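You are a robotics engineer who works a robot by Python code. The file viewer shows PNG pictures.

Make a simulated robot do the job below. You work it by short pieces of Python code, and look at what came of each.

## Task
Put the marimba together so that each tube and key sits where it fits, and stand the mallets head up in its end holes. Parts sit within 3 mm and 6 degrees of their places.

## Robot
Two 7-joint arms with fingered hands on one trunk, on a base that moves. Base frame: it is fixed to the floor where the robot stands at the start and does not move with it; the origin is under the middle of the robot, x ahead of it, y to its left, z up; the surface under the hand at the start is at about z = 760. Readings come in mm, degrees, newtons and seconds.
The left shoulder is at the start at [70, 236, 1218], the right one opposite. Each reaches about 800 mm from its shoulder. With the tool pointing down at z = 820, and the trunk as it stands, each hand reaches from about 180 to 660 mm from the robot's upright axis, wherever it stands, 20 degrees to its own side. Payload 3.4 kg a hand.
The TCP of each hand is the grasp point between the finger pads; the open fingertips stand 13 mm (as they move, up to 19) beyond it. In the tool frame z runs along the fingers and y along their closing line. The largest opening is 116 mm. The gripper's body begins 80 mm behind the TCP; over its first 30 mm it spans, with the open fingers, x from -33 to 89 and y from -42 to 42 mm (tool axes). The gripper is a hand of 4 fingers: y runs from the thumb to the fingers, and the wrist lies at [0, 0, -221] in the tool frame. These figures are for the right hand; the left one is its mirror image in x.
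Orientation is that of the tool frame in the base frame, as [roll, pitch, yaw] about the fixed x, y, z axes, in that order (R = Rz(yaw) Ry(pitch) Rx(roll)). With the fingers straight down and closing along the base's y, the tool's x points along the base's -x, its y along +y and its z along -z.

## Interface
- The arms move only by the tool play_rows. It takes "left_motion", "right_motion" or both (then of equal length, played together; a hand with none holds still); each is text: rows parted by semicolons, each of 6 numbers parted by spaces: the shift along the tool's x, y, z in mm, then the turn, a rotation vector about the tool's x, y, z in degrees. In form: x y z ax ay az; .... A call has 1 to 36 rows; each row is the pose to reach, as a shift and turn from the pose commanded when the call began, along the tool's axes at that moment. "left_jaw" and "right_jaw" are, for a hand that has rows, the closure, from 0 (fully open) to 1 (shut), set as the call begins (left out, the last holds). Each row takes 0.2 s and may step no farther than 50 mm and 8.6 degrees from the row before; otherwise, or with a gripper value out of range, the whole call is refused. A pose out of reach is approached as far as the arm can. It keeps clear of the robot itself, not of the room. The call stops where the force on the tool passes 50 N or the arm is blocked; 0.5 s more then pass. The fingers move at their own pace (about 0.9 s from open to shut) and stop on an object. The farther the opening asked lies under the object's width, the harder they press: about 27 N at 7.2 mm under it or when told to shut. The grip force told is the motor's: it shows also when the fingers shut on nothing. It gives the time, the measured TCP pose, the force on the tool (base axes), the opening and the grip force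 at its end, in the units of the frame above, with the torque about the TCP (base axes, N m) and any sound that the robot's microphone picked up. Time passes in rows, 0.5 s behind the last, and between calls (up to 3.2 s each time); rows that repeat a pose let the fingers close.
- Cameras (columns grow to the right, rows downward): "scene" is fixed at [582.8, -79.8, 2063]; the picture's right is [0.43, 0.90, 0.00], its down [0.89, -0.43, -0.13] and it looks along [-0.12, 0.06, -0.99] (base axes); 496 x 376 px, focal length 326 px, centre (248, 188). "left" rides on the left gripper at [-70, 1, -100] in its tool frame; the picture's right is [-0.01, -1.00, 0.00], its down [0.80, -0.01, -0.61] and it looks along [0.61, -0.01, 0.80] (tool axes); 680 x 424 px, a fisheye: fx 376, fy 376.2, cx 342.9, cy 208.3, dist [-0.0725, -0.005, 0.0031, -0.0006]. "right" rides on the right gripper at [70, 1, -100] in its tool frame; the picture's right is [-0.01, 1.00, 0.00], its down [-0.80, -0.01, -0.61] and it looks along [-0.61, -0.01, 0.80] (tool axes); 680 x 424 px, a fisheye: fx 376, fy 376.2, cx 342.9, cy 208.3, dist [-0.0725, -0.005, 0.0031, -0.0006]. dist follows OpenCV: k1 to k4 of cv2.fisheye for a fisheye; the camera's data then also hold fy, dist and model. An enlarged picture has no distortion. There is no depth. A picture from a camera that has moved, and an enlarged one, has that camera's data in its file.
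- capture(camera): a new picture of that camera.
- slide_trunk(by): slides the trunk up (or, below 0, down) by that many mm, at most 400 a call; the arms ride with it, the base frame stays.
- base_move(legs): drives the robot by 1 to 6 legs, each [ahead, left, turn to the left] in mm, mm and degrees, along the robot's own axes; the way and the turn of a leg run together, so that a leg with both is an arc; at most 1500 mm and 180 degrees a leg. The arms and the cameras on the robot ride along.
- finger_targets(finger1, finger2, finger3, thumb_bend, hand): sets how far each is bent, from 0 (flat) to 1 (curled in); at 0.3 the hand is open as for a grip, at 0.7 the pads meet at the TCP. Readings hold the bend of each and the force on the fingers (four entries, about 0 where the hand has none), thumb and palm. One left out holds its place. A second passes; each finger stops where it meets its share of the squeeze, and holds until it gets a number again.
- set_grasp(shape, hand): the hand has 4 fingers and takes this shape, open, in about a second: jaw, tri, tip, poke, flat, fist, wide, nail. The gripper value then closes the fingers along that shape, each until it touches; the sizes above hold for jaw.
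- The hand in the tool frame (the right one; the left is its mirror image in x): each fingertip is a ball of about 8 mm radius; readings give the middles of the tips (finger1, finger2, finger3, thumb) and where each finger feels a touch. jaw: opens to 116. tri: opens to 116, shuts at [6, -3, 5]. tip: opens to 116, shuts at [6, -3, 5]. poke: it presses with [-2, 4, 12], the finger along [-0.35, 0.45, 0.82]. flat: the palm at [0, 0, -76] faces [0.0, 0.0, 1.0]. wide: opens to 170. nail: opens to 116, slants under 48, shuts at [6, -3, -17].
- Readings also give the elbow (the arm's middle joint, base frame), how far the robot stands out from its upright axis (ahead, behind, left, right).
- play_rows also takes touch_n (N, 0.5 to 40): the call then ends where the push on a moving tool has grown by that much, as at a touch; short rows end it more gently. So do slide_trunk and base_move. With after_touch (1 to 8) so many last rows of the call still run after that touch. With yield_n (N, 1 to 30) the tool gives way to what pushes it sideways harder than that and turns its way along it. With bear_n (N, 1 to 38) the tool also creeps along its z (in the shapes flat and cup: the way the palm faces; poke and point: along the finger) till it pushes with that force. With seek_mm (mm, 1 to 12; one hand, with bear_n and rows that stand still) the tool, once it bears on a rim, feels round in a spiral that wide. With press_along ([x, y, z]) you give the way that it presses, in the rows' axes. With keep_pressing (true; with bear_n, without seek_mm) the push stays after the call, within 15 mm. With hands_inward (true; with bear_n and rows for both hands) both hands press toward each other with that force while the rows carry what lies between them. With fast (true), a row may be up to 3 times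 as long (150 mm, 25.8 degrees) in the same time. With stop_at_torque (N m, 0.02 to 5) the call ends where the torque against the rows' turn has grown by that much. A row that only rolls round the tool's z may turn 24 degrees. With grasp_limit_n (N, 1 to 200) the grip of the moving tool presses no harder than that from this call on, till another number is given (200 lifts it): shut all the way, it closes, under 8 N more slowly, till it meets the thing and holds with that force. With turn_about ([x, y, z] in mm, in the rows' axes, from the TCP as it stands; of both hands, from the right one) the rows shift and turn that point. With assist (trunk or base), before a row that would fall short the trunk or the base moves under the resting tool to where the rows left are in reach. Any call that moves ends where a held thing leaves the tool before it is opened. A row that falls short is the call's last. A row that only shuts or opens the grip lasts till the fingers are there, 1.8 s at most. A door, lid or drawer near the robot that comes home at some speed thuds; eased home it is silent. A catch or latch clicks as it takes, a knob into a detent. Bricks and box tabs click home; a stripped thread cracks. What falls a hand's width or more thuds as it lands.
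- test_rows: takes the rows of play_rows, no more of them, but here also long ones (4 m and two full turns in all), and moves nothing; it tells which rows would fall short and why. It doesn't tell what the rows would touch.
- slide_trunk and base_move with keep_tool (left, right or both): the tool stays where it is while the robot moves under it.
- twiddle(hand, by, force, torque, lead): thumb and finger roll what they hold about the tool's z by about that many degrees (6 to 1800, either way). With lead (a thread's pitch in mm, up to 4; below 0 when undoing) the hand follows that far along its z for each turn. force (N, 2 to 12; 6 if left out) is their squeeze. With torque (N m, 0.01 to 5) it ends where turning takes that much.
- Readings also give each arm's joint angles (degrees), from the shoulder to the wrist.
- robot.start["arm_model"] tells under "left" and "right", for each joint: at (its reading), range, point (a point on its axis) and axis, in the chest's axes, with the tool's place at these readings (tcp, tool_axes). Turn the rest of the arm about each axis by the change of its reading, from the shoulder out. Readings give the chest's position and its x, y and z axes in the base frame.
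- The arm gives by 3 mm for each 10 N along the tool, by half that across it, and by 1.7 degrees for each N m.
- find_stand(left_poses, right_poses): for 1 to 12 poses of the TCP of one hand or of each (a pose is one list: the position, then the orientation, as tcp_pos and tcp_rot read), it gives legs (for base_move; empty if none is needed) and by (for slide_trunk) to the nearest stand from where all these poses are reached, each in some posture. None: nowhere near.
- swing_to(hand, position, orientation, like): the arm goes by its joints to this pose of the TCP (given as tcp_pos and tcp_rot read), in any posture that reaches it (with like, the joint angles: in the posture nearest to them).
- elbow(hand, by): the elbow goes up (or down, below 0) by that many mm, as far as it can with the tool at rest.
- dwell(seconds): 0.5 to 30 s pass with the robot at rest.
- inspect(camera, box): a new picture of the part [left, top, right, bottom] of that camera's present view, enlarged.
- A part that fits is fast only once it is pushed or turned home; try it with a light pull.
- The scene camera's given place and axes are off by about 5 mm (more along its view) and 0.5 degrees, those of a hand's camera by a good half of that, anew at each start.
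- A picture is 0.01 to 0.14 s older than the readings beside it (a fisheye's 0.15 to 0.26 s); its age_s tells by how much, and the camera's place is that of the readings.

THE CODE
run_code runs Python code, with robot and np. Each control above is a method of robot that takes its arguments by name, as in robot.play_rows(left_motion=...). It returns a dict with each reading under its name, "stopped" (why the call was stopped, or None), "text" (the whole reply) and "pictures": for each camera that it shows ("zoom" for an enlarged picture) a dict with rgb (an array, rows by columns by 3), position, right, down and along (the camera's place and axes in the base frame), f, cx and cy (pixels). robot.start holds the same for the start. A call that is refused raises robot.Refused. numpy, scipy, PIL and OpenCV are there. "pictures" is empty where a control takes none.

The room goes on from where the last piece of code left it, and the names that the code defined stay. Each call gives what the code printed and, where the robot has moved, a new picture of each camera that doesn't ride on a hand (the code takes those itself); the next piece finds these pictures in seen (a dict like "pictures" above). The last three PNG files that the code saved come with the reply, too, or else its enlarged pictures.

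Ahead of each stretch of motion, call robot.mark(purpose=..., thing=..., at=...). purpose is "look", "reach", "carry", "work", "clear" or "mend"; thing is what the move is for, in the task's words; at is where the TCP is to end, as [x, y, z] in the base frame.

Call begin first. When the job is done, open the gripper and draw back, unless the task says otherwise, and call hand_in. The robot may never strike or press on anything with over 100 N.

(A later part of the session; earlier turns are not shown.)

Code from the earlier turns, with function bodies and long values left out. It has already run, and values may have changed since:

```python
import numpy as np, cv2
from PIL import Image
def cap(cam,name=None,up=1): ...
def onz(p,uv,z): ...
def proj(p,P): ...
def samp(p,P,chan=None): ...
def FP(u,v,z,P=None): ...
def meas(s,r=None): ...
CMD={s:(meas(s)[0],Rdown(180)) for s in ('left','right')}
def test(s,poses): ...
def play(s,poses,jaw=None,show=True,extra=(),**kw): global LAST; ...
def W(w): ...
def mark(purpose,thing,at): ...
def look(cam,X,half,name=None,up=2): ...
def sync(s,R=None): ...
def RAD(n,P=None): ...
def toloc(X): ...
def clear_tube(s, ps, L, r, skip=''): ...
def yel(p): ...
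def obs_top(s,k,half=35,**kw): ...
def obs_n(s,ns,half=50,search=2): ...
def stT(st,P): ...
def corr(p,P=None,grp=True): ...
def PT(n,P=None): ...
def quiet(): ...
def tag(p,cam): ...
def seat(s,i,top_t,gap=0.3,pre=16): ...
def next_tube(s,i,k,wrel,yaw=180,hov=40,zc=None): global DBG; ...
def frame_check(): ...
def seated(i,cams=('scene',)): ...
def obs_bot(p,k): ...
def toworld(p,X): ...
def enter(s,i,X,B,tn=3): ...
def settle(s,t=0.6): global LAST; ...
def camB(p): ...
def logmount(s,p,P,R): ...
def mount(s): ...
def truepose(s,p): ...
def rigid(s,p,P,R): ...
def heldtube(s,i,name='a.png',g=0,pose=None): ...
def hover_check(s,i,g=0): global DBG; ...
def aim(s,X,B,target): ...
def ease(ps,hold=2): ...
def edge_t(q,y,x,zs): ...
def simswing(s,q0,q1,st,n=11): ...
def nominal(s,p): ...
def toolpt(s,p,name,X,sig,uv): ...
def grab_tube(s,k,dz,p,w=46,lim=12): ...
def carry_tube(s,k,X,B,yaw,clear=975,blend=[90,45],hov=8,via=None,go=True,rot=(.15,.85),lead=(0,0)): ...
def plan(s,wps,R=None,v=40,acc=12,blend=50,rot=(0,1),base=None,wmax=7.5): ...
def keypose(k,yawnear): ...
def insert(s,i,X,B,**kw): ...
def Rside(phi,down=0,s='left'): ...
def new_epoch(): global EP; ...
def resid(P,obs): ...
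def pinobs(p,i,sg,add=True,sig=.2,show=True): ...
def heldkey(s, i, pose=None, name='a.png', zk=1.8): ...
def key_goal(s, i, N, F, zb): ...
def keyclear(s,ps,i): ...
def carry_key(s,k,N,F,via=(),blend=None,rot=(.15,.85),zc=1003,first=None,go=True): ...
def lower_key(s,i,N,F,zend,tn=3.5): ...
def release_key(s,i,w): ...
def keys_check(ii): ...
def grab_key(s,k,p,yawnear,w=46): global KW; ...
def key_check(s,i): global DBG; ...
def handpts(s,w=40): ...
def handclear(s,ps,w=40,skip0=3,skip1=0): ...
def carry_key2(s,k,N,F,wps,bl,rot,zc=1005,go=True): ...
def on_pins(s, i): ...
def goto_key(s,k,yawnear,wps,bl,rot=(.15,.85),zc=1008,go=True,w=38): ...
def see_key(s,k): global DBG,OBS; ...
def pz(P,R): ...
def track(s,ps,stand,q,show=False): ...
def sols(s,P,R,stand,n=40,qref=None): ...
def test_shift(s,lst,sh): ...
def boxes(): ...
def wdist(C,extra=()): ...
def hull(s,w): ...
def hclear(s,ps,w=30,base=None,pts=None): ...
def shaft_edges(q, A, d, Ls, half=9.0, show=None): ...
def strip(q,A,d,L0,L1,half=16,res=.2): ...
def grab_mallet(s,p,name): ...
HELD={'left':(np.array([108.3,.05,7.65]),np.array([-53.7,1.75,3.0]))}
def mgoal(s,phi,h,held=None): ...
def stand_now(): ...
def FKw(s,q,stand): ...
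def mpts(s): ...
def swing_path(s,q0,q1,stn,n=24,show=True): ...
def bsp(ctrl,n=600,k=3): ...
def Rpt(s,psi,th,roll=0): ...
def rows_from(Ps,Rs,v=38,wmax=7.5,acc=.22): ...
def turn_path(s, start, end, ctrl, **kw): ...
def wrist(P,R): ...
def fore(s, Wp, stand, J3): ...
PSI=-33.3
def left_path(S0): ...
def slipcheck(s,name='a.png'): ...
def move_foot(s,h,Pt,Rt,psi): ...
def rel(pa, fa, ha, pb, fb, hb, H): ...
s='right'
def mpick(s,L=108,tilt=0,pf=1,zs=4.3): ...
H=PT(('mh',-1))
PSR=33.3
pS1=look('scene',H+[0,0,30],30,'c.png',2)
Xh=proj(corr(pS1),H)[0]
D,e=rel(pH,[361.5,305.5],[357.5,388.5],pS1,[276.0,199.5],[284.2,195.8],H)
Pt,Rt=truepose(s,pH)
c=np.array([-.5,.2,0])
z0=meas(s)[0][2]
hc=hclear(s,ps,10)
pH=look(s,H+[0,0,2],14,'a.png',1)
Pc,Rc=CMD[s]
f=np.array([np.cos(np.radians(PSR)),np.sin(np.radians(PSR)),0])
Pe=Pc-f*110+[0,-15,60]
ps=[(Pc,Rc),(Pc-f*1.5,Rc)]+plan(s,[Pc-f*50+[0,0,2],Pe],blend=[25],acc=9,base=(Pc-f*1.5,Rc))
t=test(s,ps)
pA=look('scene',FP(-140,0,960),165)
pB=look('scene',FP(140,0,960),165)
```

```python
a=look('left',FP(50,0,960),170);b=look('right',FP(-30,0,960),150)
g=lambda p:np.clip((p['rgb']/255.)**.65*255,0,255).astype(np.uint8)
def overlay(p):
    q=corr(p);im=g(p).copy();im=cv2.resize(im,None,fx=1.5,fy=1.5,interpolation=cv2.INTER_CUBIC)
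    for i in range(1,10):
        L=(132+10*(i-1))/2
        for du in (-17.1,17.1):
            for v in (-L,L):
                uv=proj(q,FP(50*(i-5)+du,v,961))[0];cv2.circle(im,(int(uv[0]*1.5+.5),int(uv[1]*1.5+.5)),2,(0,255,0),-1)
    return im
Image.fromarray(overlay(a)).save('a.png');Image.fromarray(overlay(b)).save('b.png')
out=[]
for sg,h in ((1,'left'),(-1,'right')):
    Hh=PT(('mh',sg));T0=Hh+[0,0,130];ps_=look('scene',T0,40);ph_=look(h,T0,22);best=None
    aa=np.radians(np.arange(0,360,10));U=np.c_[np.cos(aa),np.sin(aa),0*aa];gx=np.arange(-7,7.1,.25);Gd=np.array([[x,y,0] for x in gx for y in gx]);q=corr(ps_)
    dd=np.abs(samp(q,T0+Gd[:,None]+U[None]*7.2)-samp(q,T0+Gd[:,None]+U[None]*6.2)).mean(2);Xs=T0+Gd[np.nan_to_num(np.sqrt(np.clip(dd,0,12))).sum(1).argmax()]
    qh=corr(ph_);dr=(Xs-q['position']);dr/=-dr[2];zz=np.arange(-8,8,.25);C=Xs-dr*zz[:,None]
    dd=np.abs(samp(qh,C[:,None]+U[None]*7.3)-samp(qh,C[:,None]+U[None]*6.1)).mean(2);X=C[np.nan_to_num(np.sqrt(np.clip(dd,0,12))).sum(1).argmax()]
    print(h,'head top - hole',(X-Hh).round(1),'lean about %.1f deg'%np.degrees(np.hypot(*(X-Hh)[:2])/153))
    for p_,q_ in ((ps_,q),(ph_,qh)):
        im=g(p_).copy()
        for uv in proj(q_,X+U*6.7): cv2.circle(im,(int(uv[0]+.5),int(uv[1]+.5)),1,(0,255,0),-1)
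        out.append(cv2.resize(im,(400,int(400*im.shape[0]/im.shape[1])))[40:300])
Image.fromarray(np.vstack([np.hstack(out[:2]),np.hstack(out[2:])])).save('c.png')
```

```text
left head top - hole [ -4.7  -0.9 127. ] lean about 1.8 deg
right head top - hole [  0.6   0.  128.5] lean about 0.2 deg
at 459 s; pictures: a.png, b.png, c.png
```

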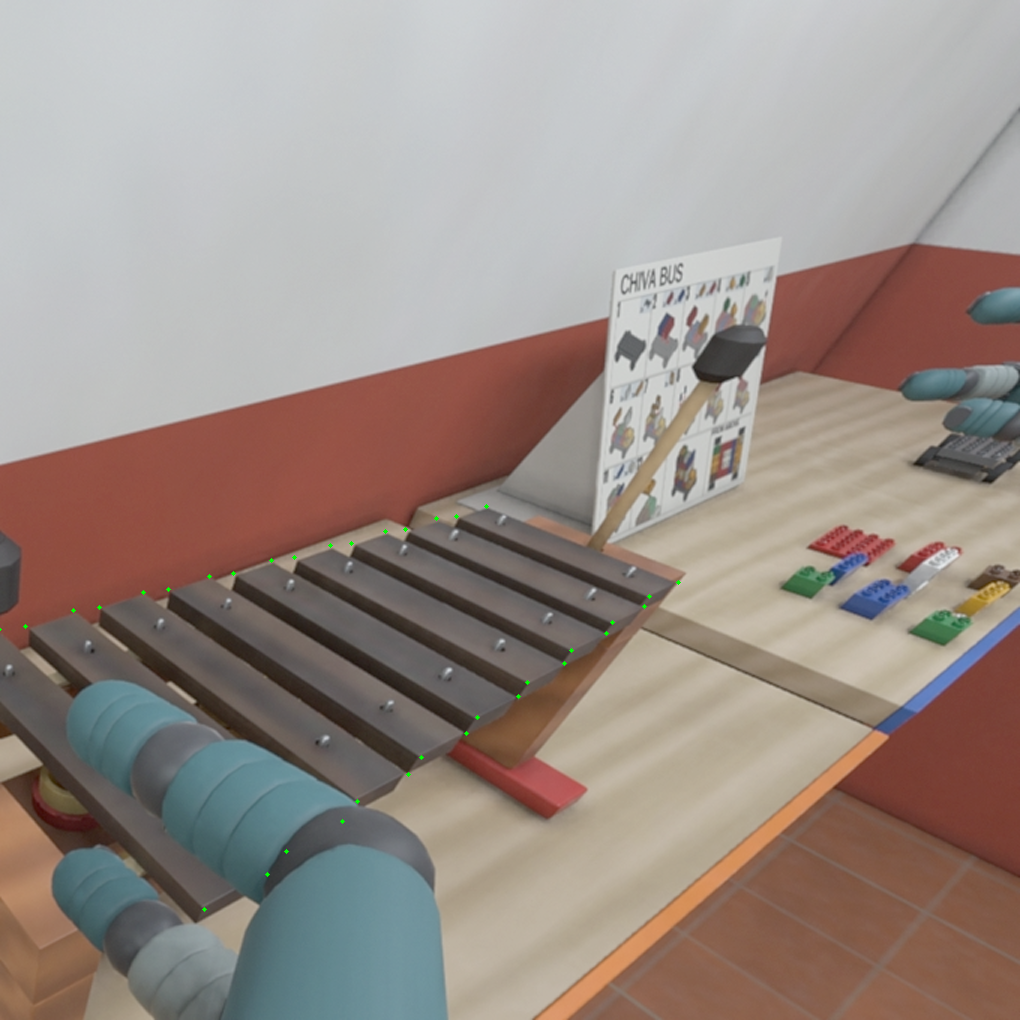

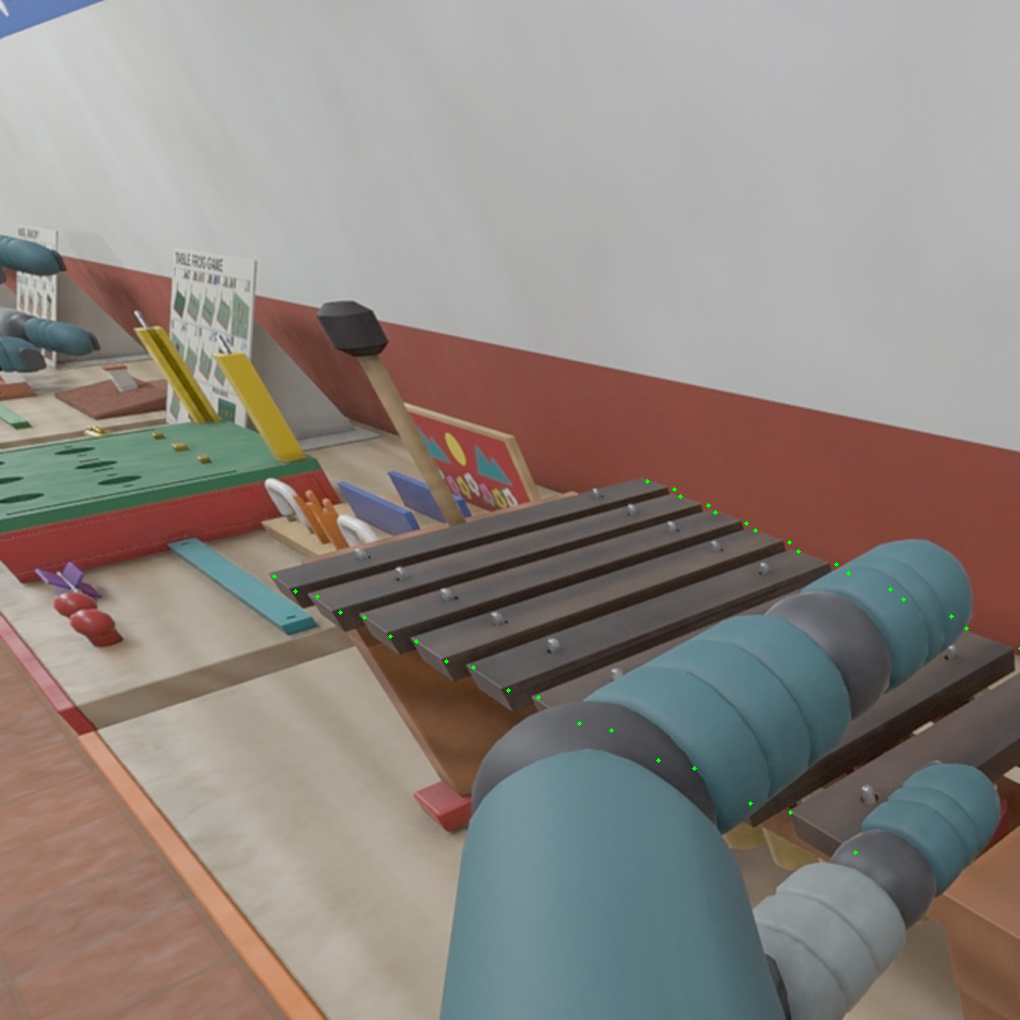

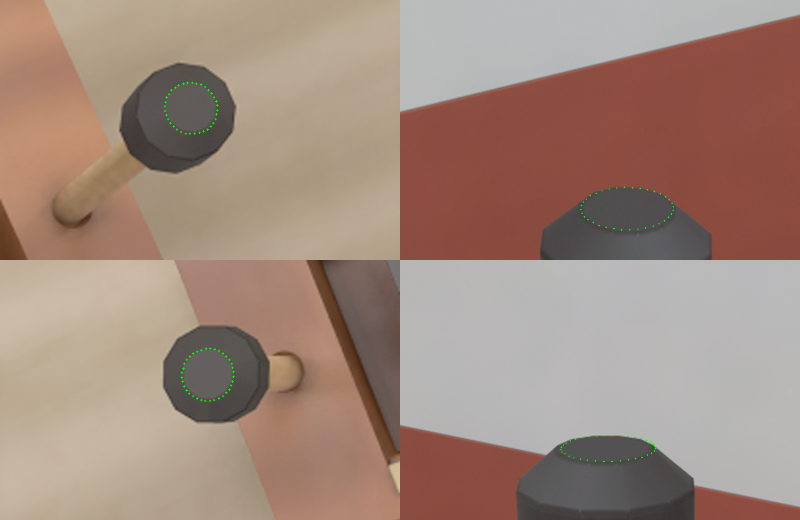

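```python
def heads():
    for sg,h in ((1,'left'),(-1,'right')):
        Hh=PT(('mh',sg));T0=Hh+[0,0,128];q=corr(look('scene',T0,40))
        aa=np.radians(np.arange(0,360,10));U=np.c_[np.cos(aa),np.sin(aa),0*aa];gx=np.arange(-7,7.1,.2);Gd=np.array([[x,y,0] for x in gx for y in gx])
        dd=np.abs(samp(q,T0+Gd[:,None]+U[None]*7.2)-samp(q,T0+Gd[:,None]+U[None]*6.2)).mean(2);print(h,Gd[np.nan_to_num(np.sqrt(np.clip(dd,0,12))).sum(1).argmax()].round(1),end='; ')
    print()
heads();r=robot.dwell(seconds=4);LAST=r;heads()
p=look('left',PT(('mh',1))+[0,0,10],25,'a.png',1)
```

```text
left [-4.6 -1.2  0. ]; right [0.6 0.  0. ]; 
left [-4.6 -1.2  0. ]; right [0.6 0.  0. ];
at 463 s; pictures: scene, a.png
```

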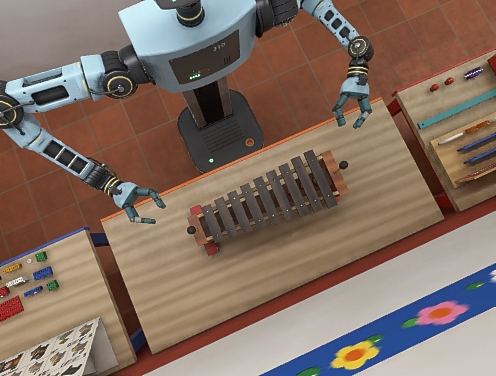

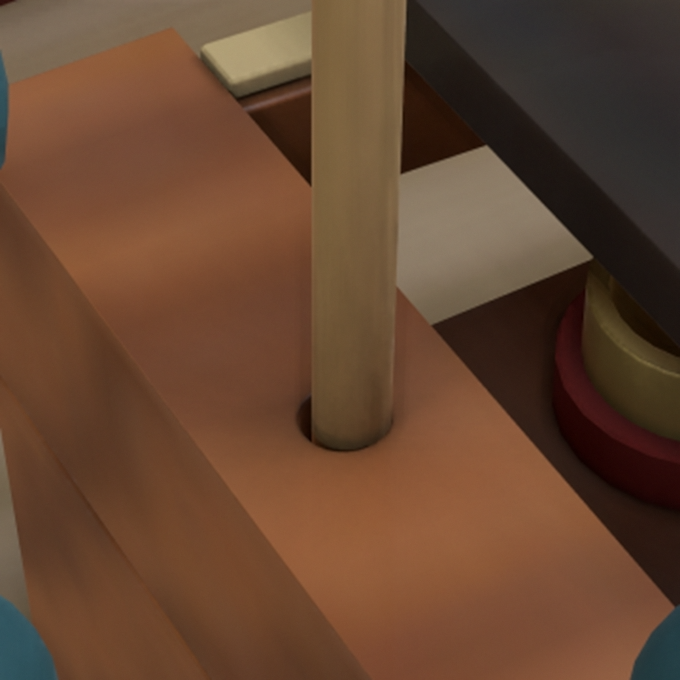

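```python
s='left';H=PT(('mh',1));sync(s,CMD[s][1])
off=np.array([-4.6,-1.2,0])*(76+22.7)/150.7;Xg=H+[0,0,76]+off
Rg=Rpt(s,PSI,65);tp=np.array([-19,0,4.3]);Pg=Xg-Rg@tp;f=np.array([np.cos(np.radians(PSI)),np.sin(np.radians(PSI)),0])
ps=ease(plan(s,[Pg-f*45+[0,0,3],Pg],R=Rg,blend=[25],rot=(0,.7),acc=8));hc=hclear(s,ps,24);print(len(ps),hc);t=test(s,ps)
hp=hull(s,24);Ch=H+[-4,-1,115];print('to the head',min(np.linalg.norm(P+hp@R.T-Ch,axis=1).min() for P,R in ps).round(1))
assert hc.min()>12 and 'every row is in reach' in t['text']
mark('mend','left mallet',Pg);r=play(s,ps,jaw=W(24),extra=('fingertips','finger forces'))
pH=look(s,Xg,60,'a.png',1);pS=look('scene',Xg,40,'b.png',2);heads()
```

```text
13 [105  96  81  63  42  32  29  27  27  27  26  26  26]
test: every row is in reach
left fingertips at the last pose, as now bent (base frame): [[549.0, 299.0, 1023.0], [537.0, 308.0, 988.0], [509.0, 268.0, 989.0], [524.0, 259.0, 1023.0]]
to the head 40.7
t 465.7 stopped: None
  tcp_pos [526.5, 285.4, 1008.3];  tcp_rot [180.0, 65.2, 146.6];  force [0.0, 0.4, -0.5];  moment [0.0, -0.02, 0.03];  grip_width 23.5;  gripper_force 0.0;  joint angles [-14.2, 52.3, 3.0, 116.7, -104.2, 32.6, -116.9];  fingertips [[-19.1, 19.7, 4.0], [18.5, 19.5, 5.4], [19.2, -19.9, 4.6], [-18.1, -20.0, 4.9]];  finger forces [0.0, 0.1, 0.0, 0.0, 0.1, 0.0];
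  > left joints allow a turn about the tool's z of: [140.0, -320.0]
left [-4.8 -1.2  0. ]; right [0.6 0.  0. ];
at 466 s; pictures: scene, a.png, b.png
```

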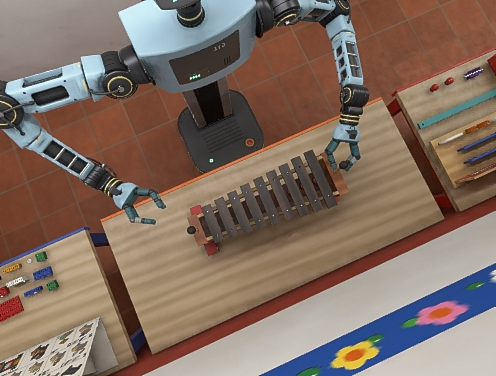

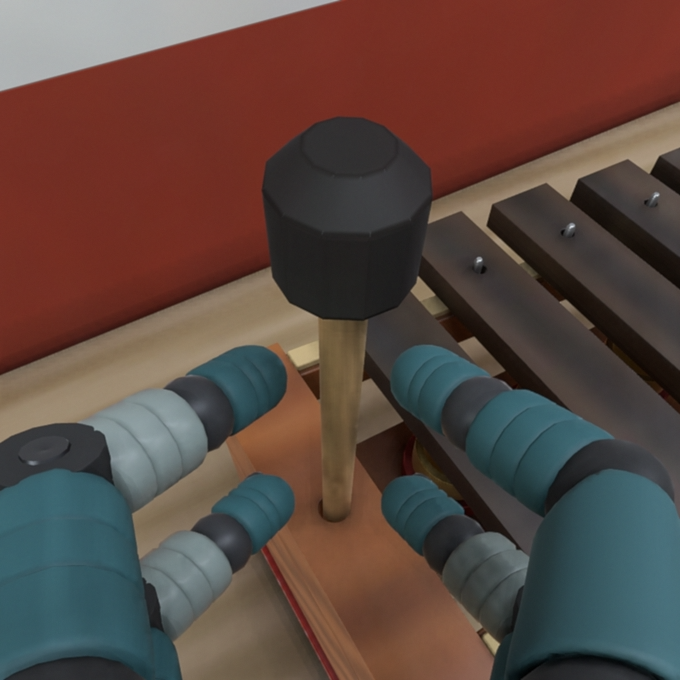

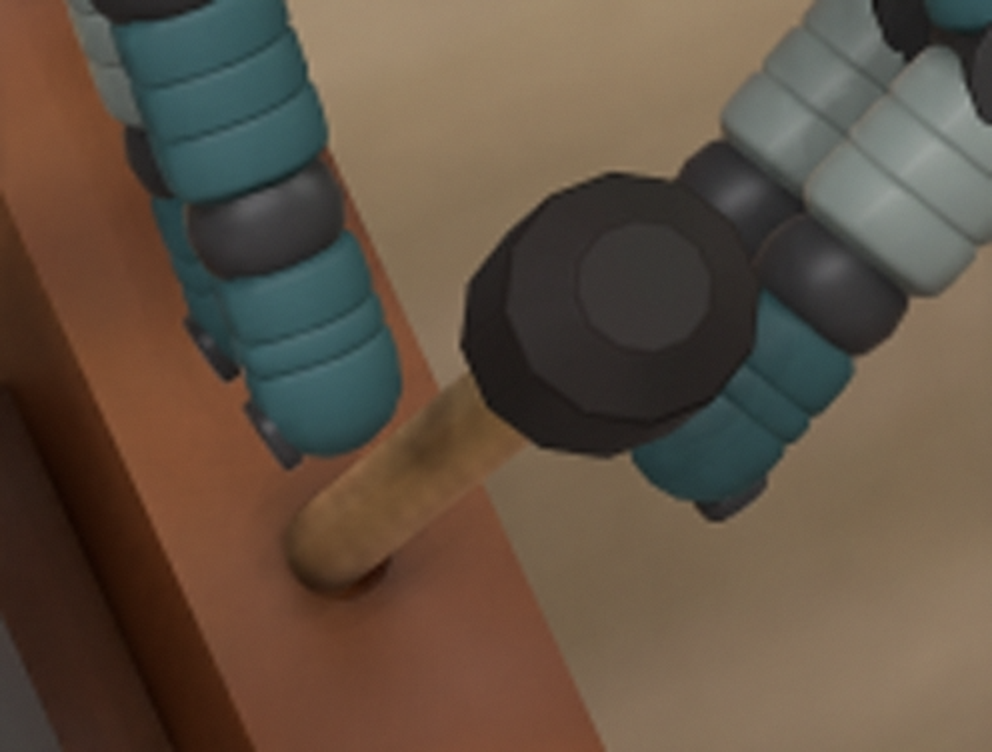

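```python
Pt,Rt=truepose(s,pH);M=Pt+Rt@tp;e=M-Xg;print('pinch point - shaft',e.round(2),'along',(e@f).round(2))
Pc,Rc=CMD[s];c=-f*(e@f) if abs(e@f)>1 else np.zeros(3)
mark('mend','left mallet',Pc+c-off)
r=play(s,[(Pc+c,Rc)]*4,jaw=1.0,grasp_limit_n=8,extra=('fingertips','finger forces'));print(r.get(s+'_touch'));heads()
pH=look(s,Xg,60,'a.png',1)
```

```text
pinch point - shaft [ 1.04  0.19 -0.66] along 0.77
t 467.6 stopped: None
  tcp_pos [526.3, 285.5, 1008.2];  tcp_rot [180.0, 65.2, 146.6];  force [-0.2, -0.2, -0.5];  moment [-0.03, -0.03, 0.0];  grip_width 2.0;  gripper_force 7.8;  joint angles [-14.3, 52.3, 3.1, 116.7, -104.2, 32.6, -116.9];  fingertips [[-19.4, 12.4, 4.5], [18.7, 3.7, 3.3], [18.3, -6.8, 4.2], [-19.1, -7.7, 3.8]];  finger forces [7.1, 0.1, 0.0, 0.0, 7.1, 0.0];
  > left joints allow a turn about the tool's z of: [140.0, -320.0]
[[-19.1, 7.6, 3.1], None, None, [-17.6, -2.3, 4.3]]
left [-2.6  3.2  0. ]; right [0.8 0.2 0. ];
at 468 s; pictures: scene, a.png
```

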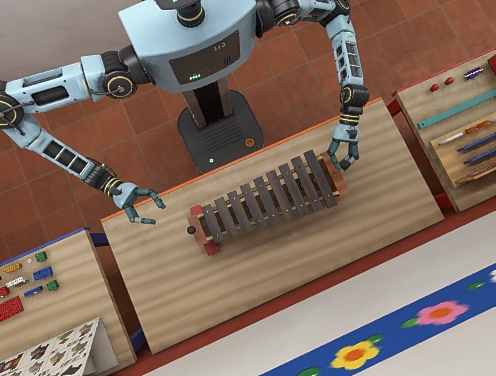

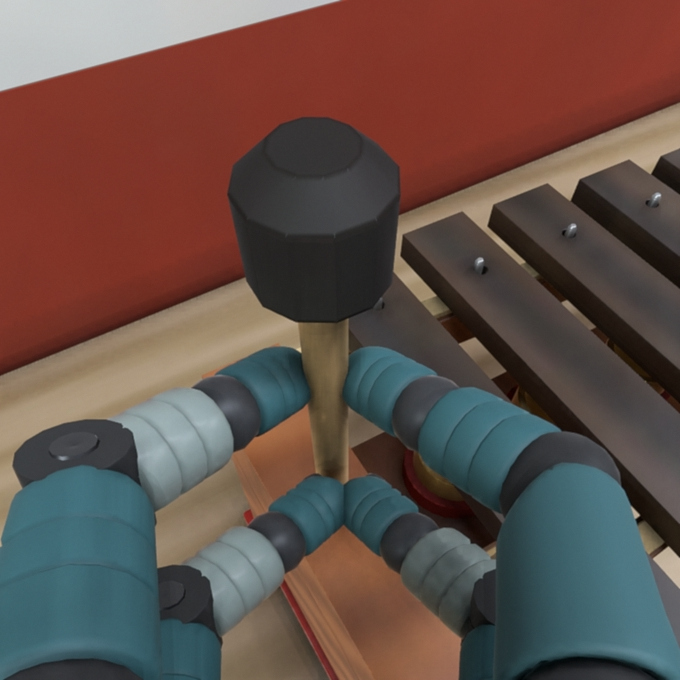

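```python
Pc,Rc=CMD[s];c=np.array([2.1,-2.2,0])
mark('mend','left mallet',Pc+c)
r=play(s,[(Pc+c*x,Rc) for x in (.4,.85,1,1)],touch_n=5,extra=('finger forces',));heads()
```

```text
t 468.6 stopped: None
  tcp_pos [528.2, 282.2, 1008.2];  tcp_rot [-179.9, 65.2, 146.6];  force [-0.5, -0.7, -0.3];  moment [0.0, 0.04, 0.02];  grip_width 2.0;  gripper_force 7.7;  joint angles [-13.3, 52.1, 2.2, 116.6, -105.2, 32.7, -116.1];  finger forces [7.1, 0.1, 0.0, 0.0, 7.0, 0.0];
  > left joints allow a turn about the tool's z of: [140.0, -320.0]
left [ 0.2 -0.4  0. ]; right [0.8 0.2 0. ];
at 469 s; pictures: scene, 1173_zoom.png, 1174_zoom.png
```

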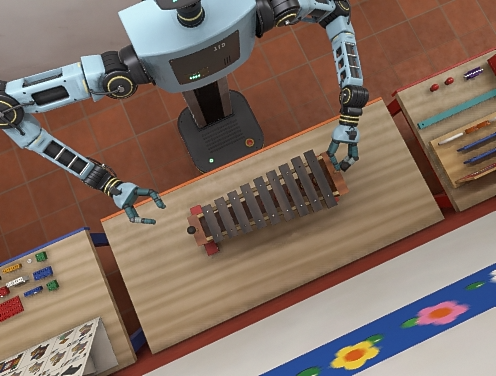

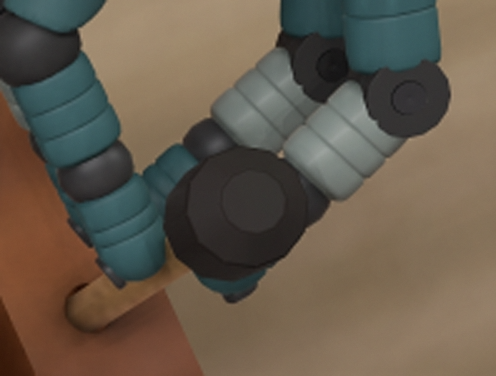

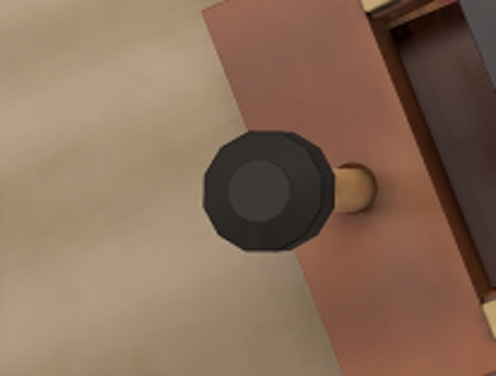

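```python
Pc,Rc=CMD[s];Pe=Pc-f*115+[0,0,60]
mark('clear','left mallet',Pe);r=play(s,[(Pc,Rc)],jaw=W(34),extra=('finger forces',));heads()
```

```text
t 469.8 stopped: None
  tcp_pos [528.4, 282.3, 1007.9];  tcp_rot [180.0, 65.2, 146.6];  force [-0.7, -0.5, 0.0];  moment [-0.03, -0.02, 0.05];  grip_width 34.9;  gripper_force 0.0;  joint angles [-13.2, 52.1, 2.1, 116.5, -105.1, 32.6, -116.3];  finger forces [0.0, 0.1, 0.1, 0.0, 0.0, 0.0];
  > left joints allow a turn about the tool's z of: [140.0, -320.0]
left [ 0.6 -1.2  0. ]; right [0.8 0.2 0. ];
at 470 s; pictures: scene, 1177_zoom.png, 1178_zoom.png
```

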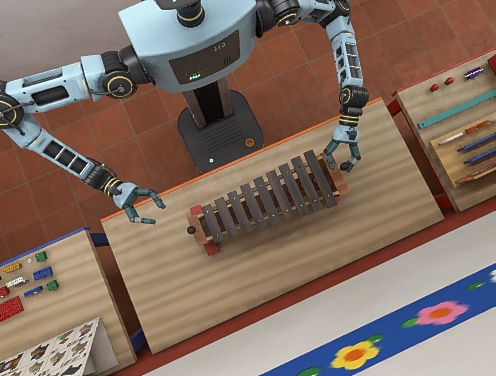

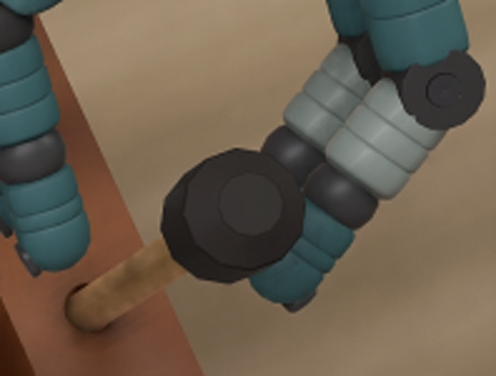

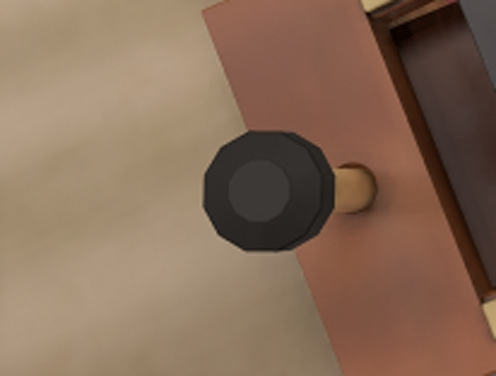

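```python
ps=plan(s,[Pc-f*45+[0,0,2],Pe],blend=[25],acc=9);hc=hclear(s,ps,36);print(hc);t=test(s,ps)
assert 'every row is in reach' in t['text'] and hc.min()>10
r=play(s,ps,extra=('finger forces',));heads()
pA=look('scene',FP(0,0,960),300,'a.png',2);cap('left','b.png',1.5)
```

```text
[20 22 28 33 46 65 81 92]
test: every row is in reach
left fingertips at the last pose, as now bent (base frame): [[456.0, 361.0, 1083.0], [443.0, 369.0, 1048.0], [415.0, 329.0, 1049.0], [428.0, 319.0, 1083.0]]
t 471.9 stopped: None
  tcp_pos [430.9, 345.2, 1066.7];  tcp_rot [179.8, 65.2, 146.5];  force [-0.4, -0.8, -0.9];  moment [0.01, -0.03, 0.0];  grip_width 35.4;  gripper_force 0.1;  joint angles [-44.7, 43.5, 42.3, 131.4, -84.6, 45.3, -130.5];  finger forces [0.0, 0.0, 0.0, 0.0, 0.1, 0.0];
  > left joints allow a turn about the tool's z of: [40.0, -310.0]
left [ 0.6 -0.6  0. ]; right [0.8 0.2 0. ];
at 472 s; pictures: scene, a.png, b.png
```

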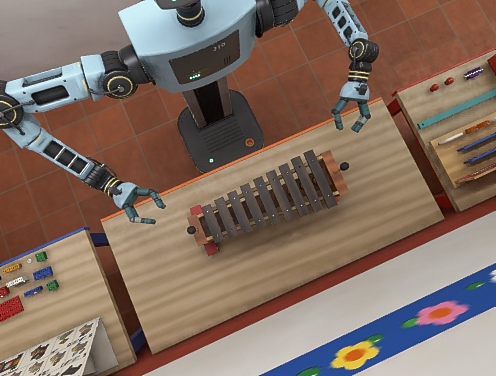

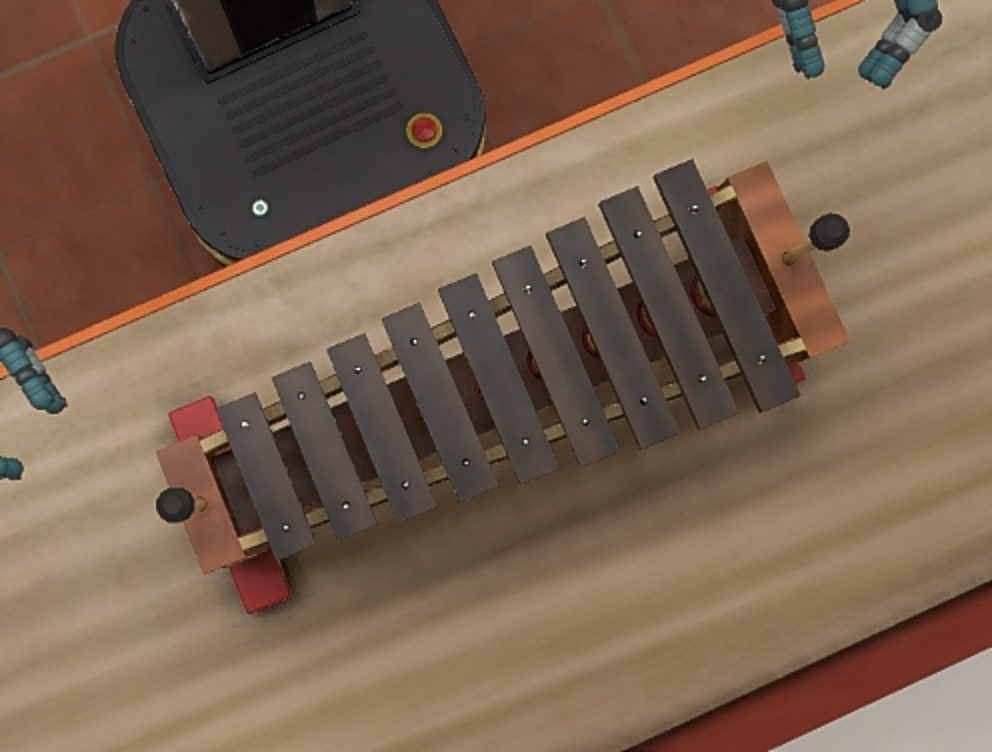

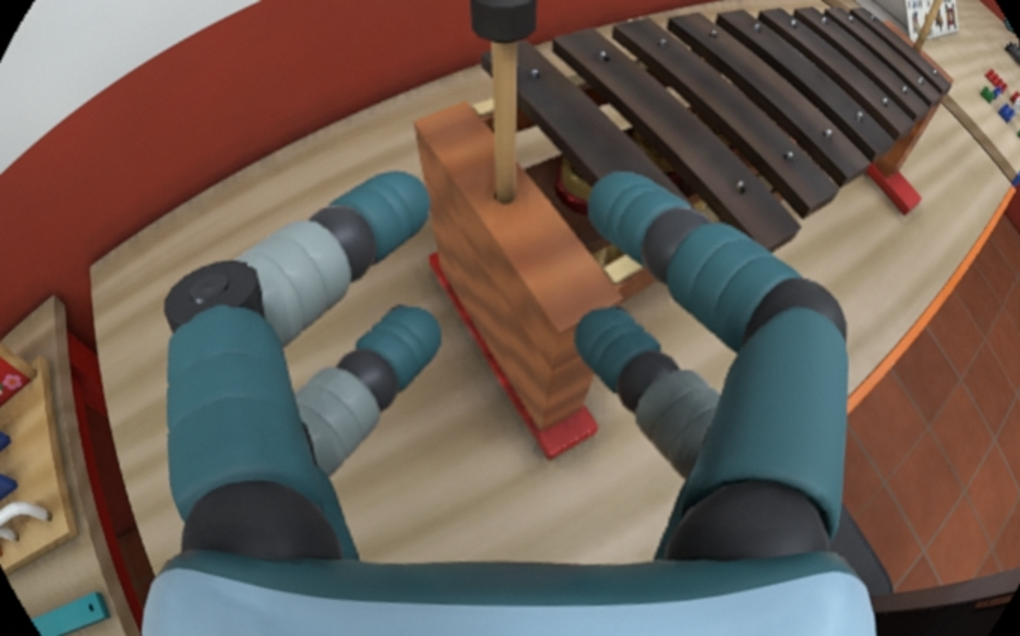

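Request:
hand_in()

```text
Handed in.
```

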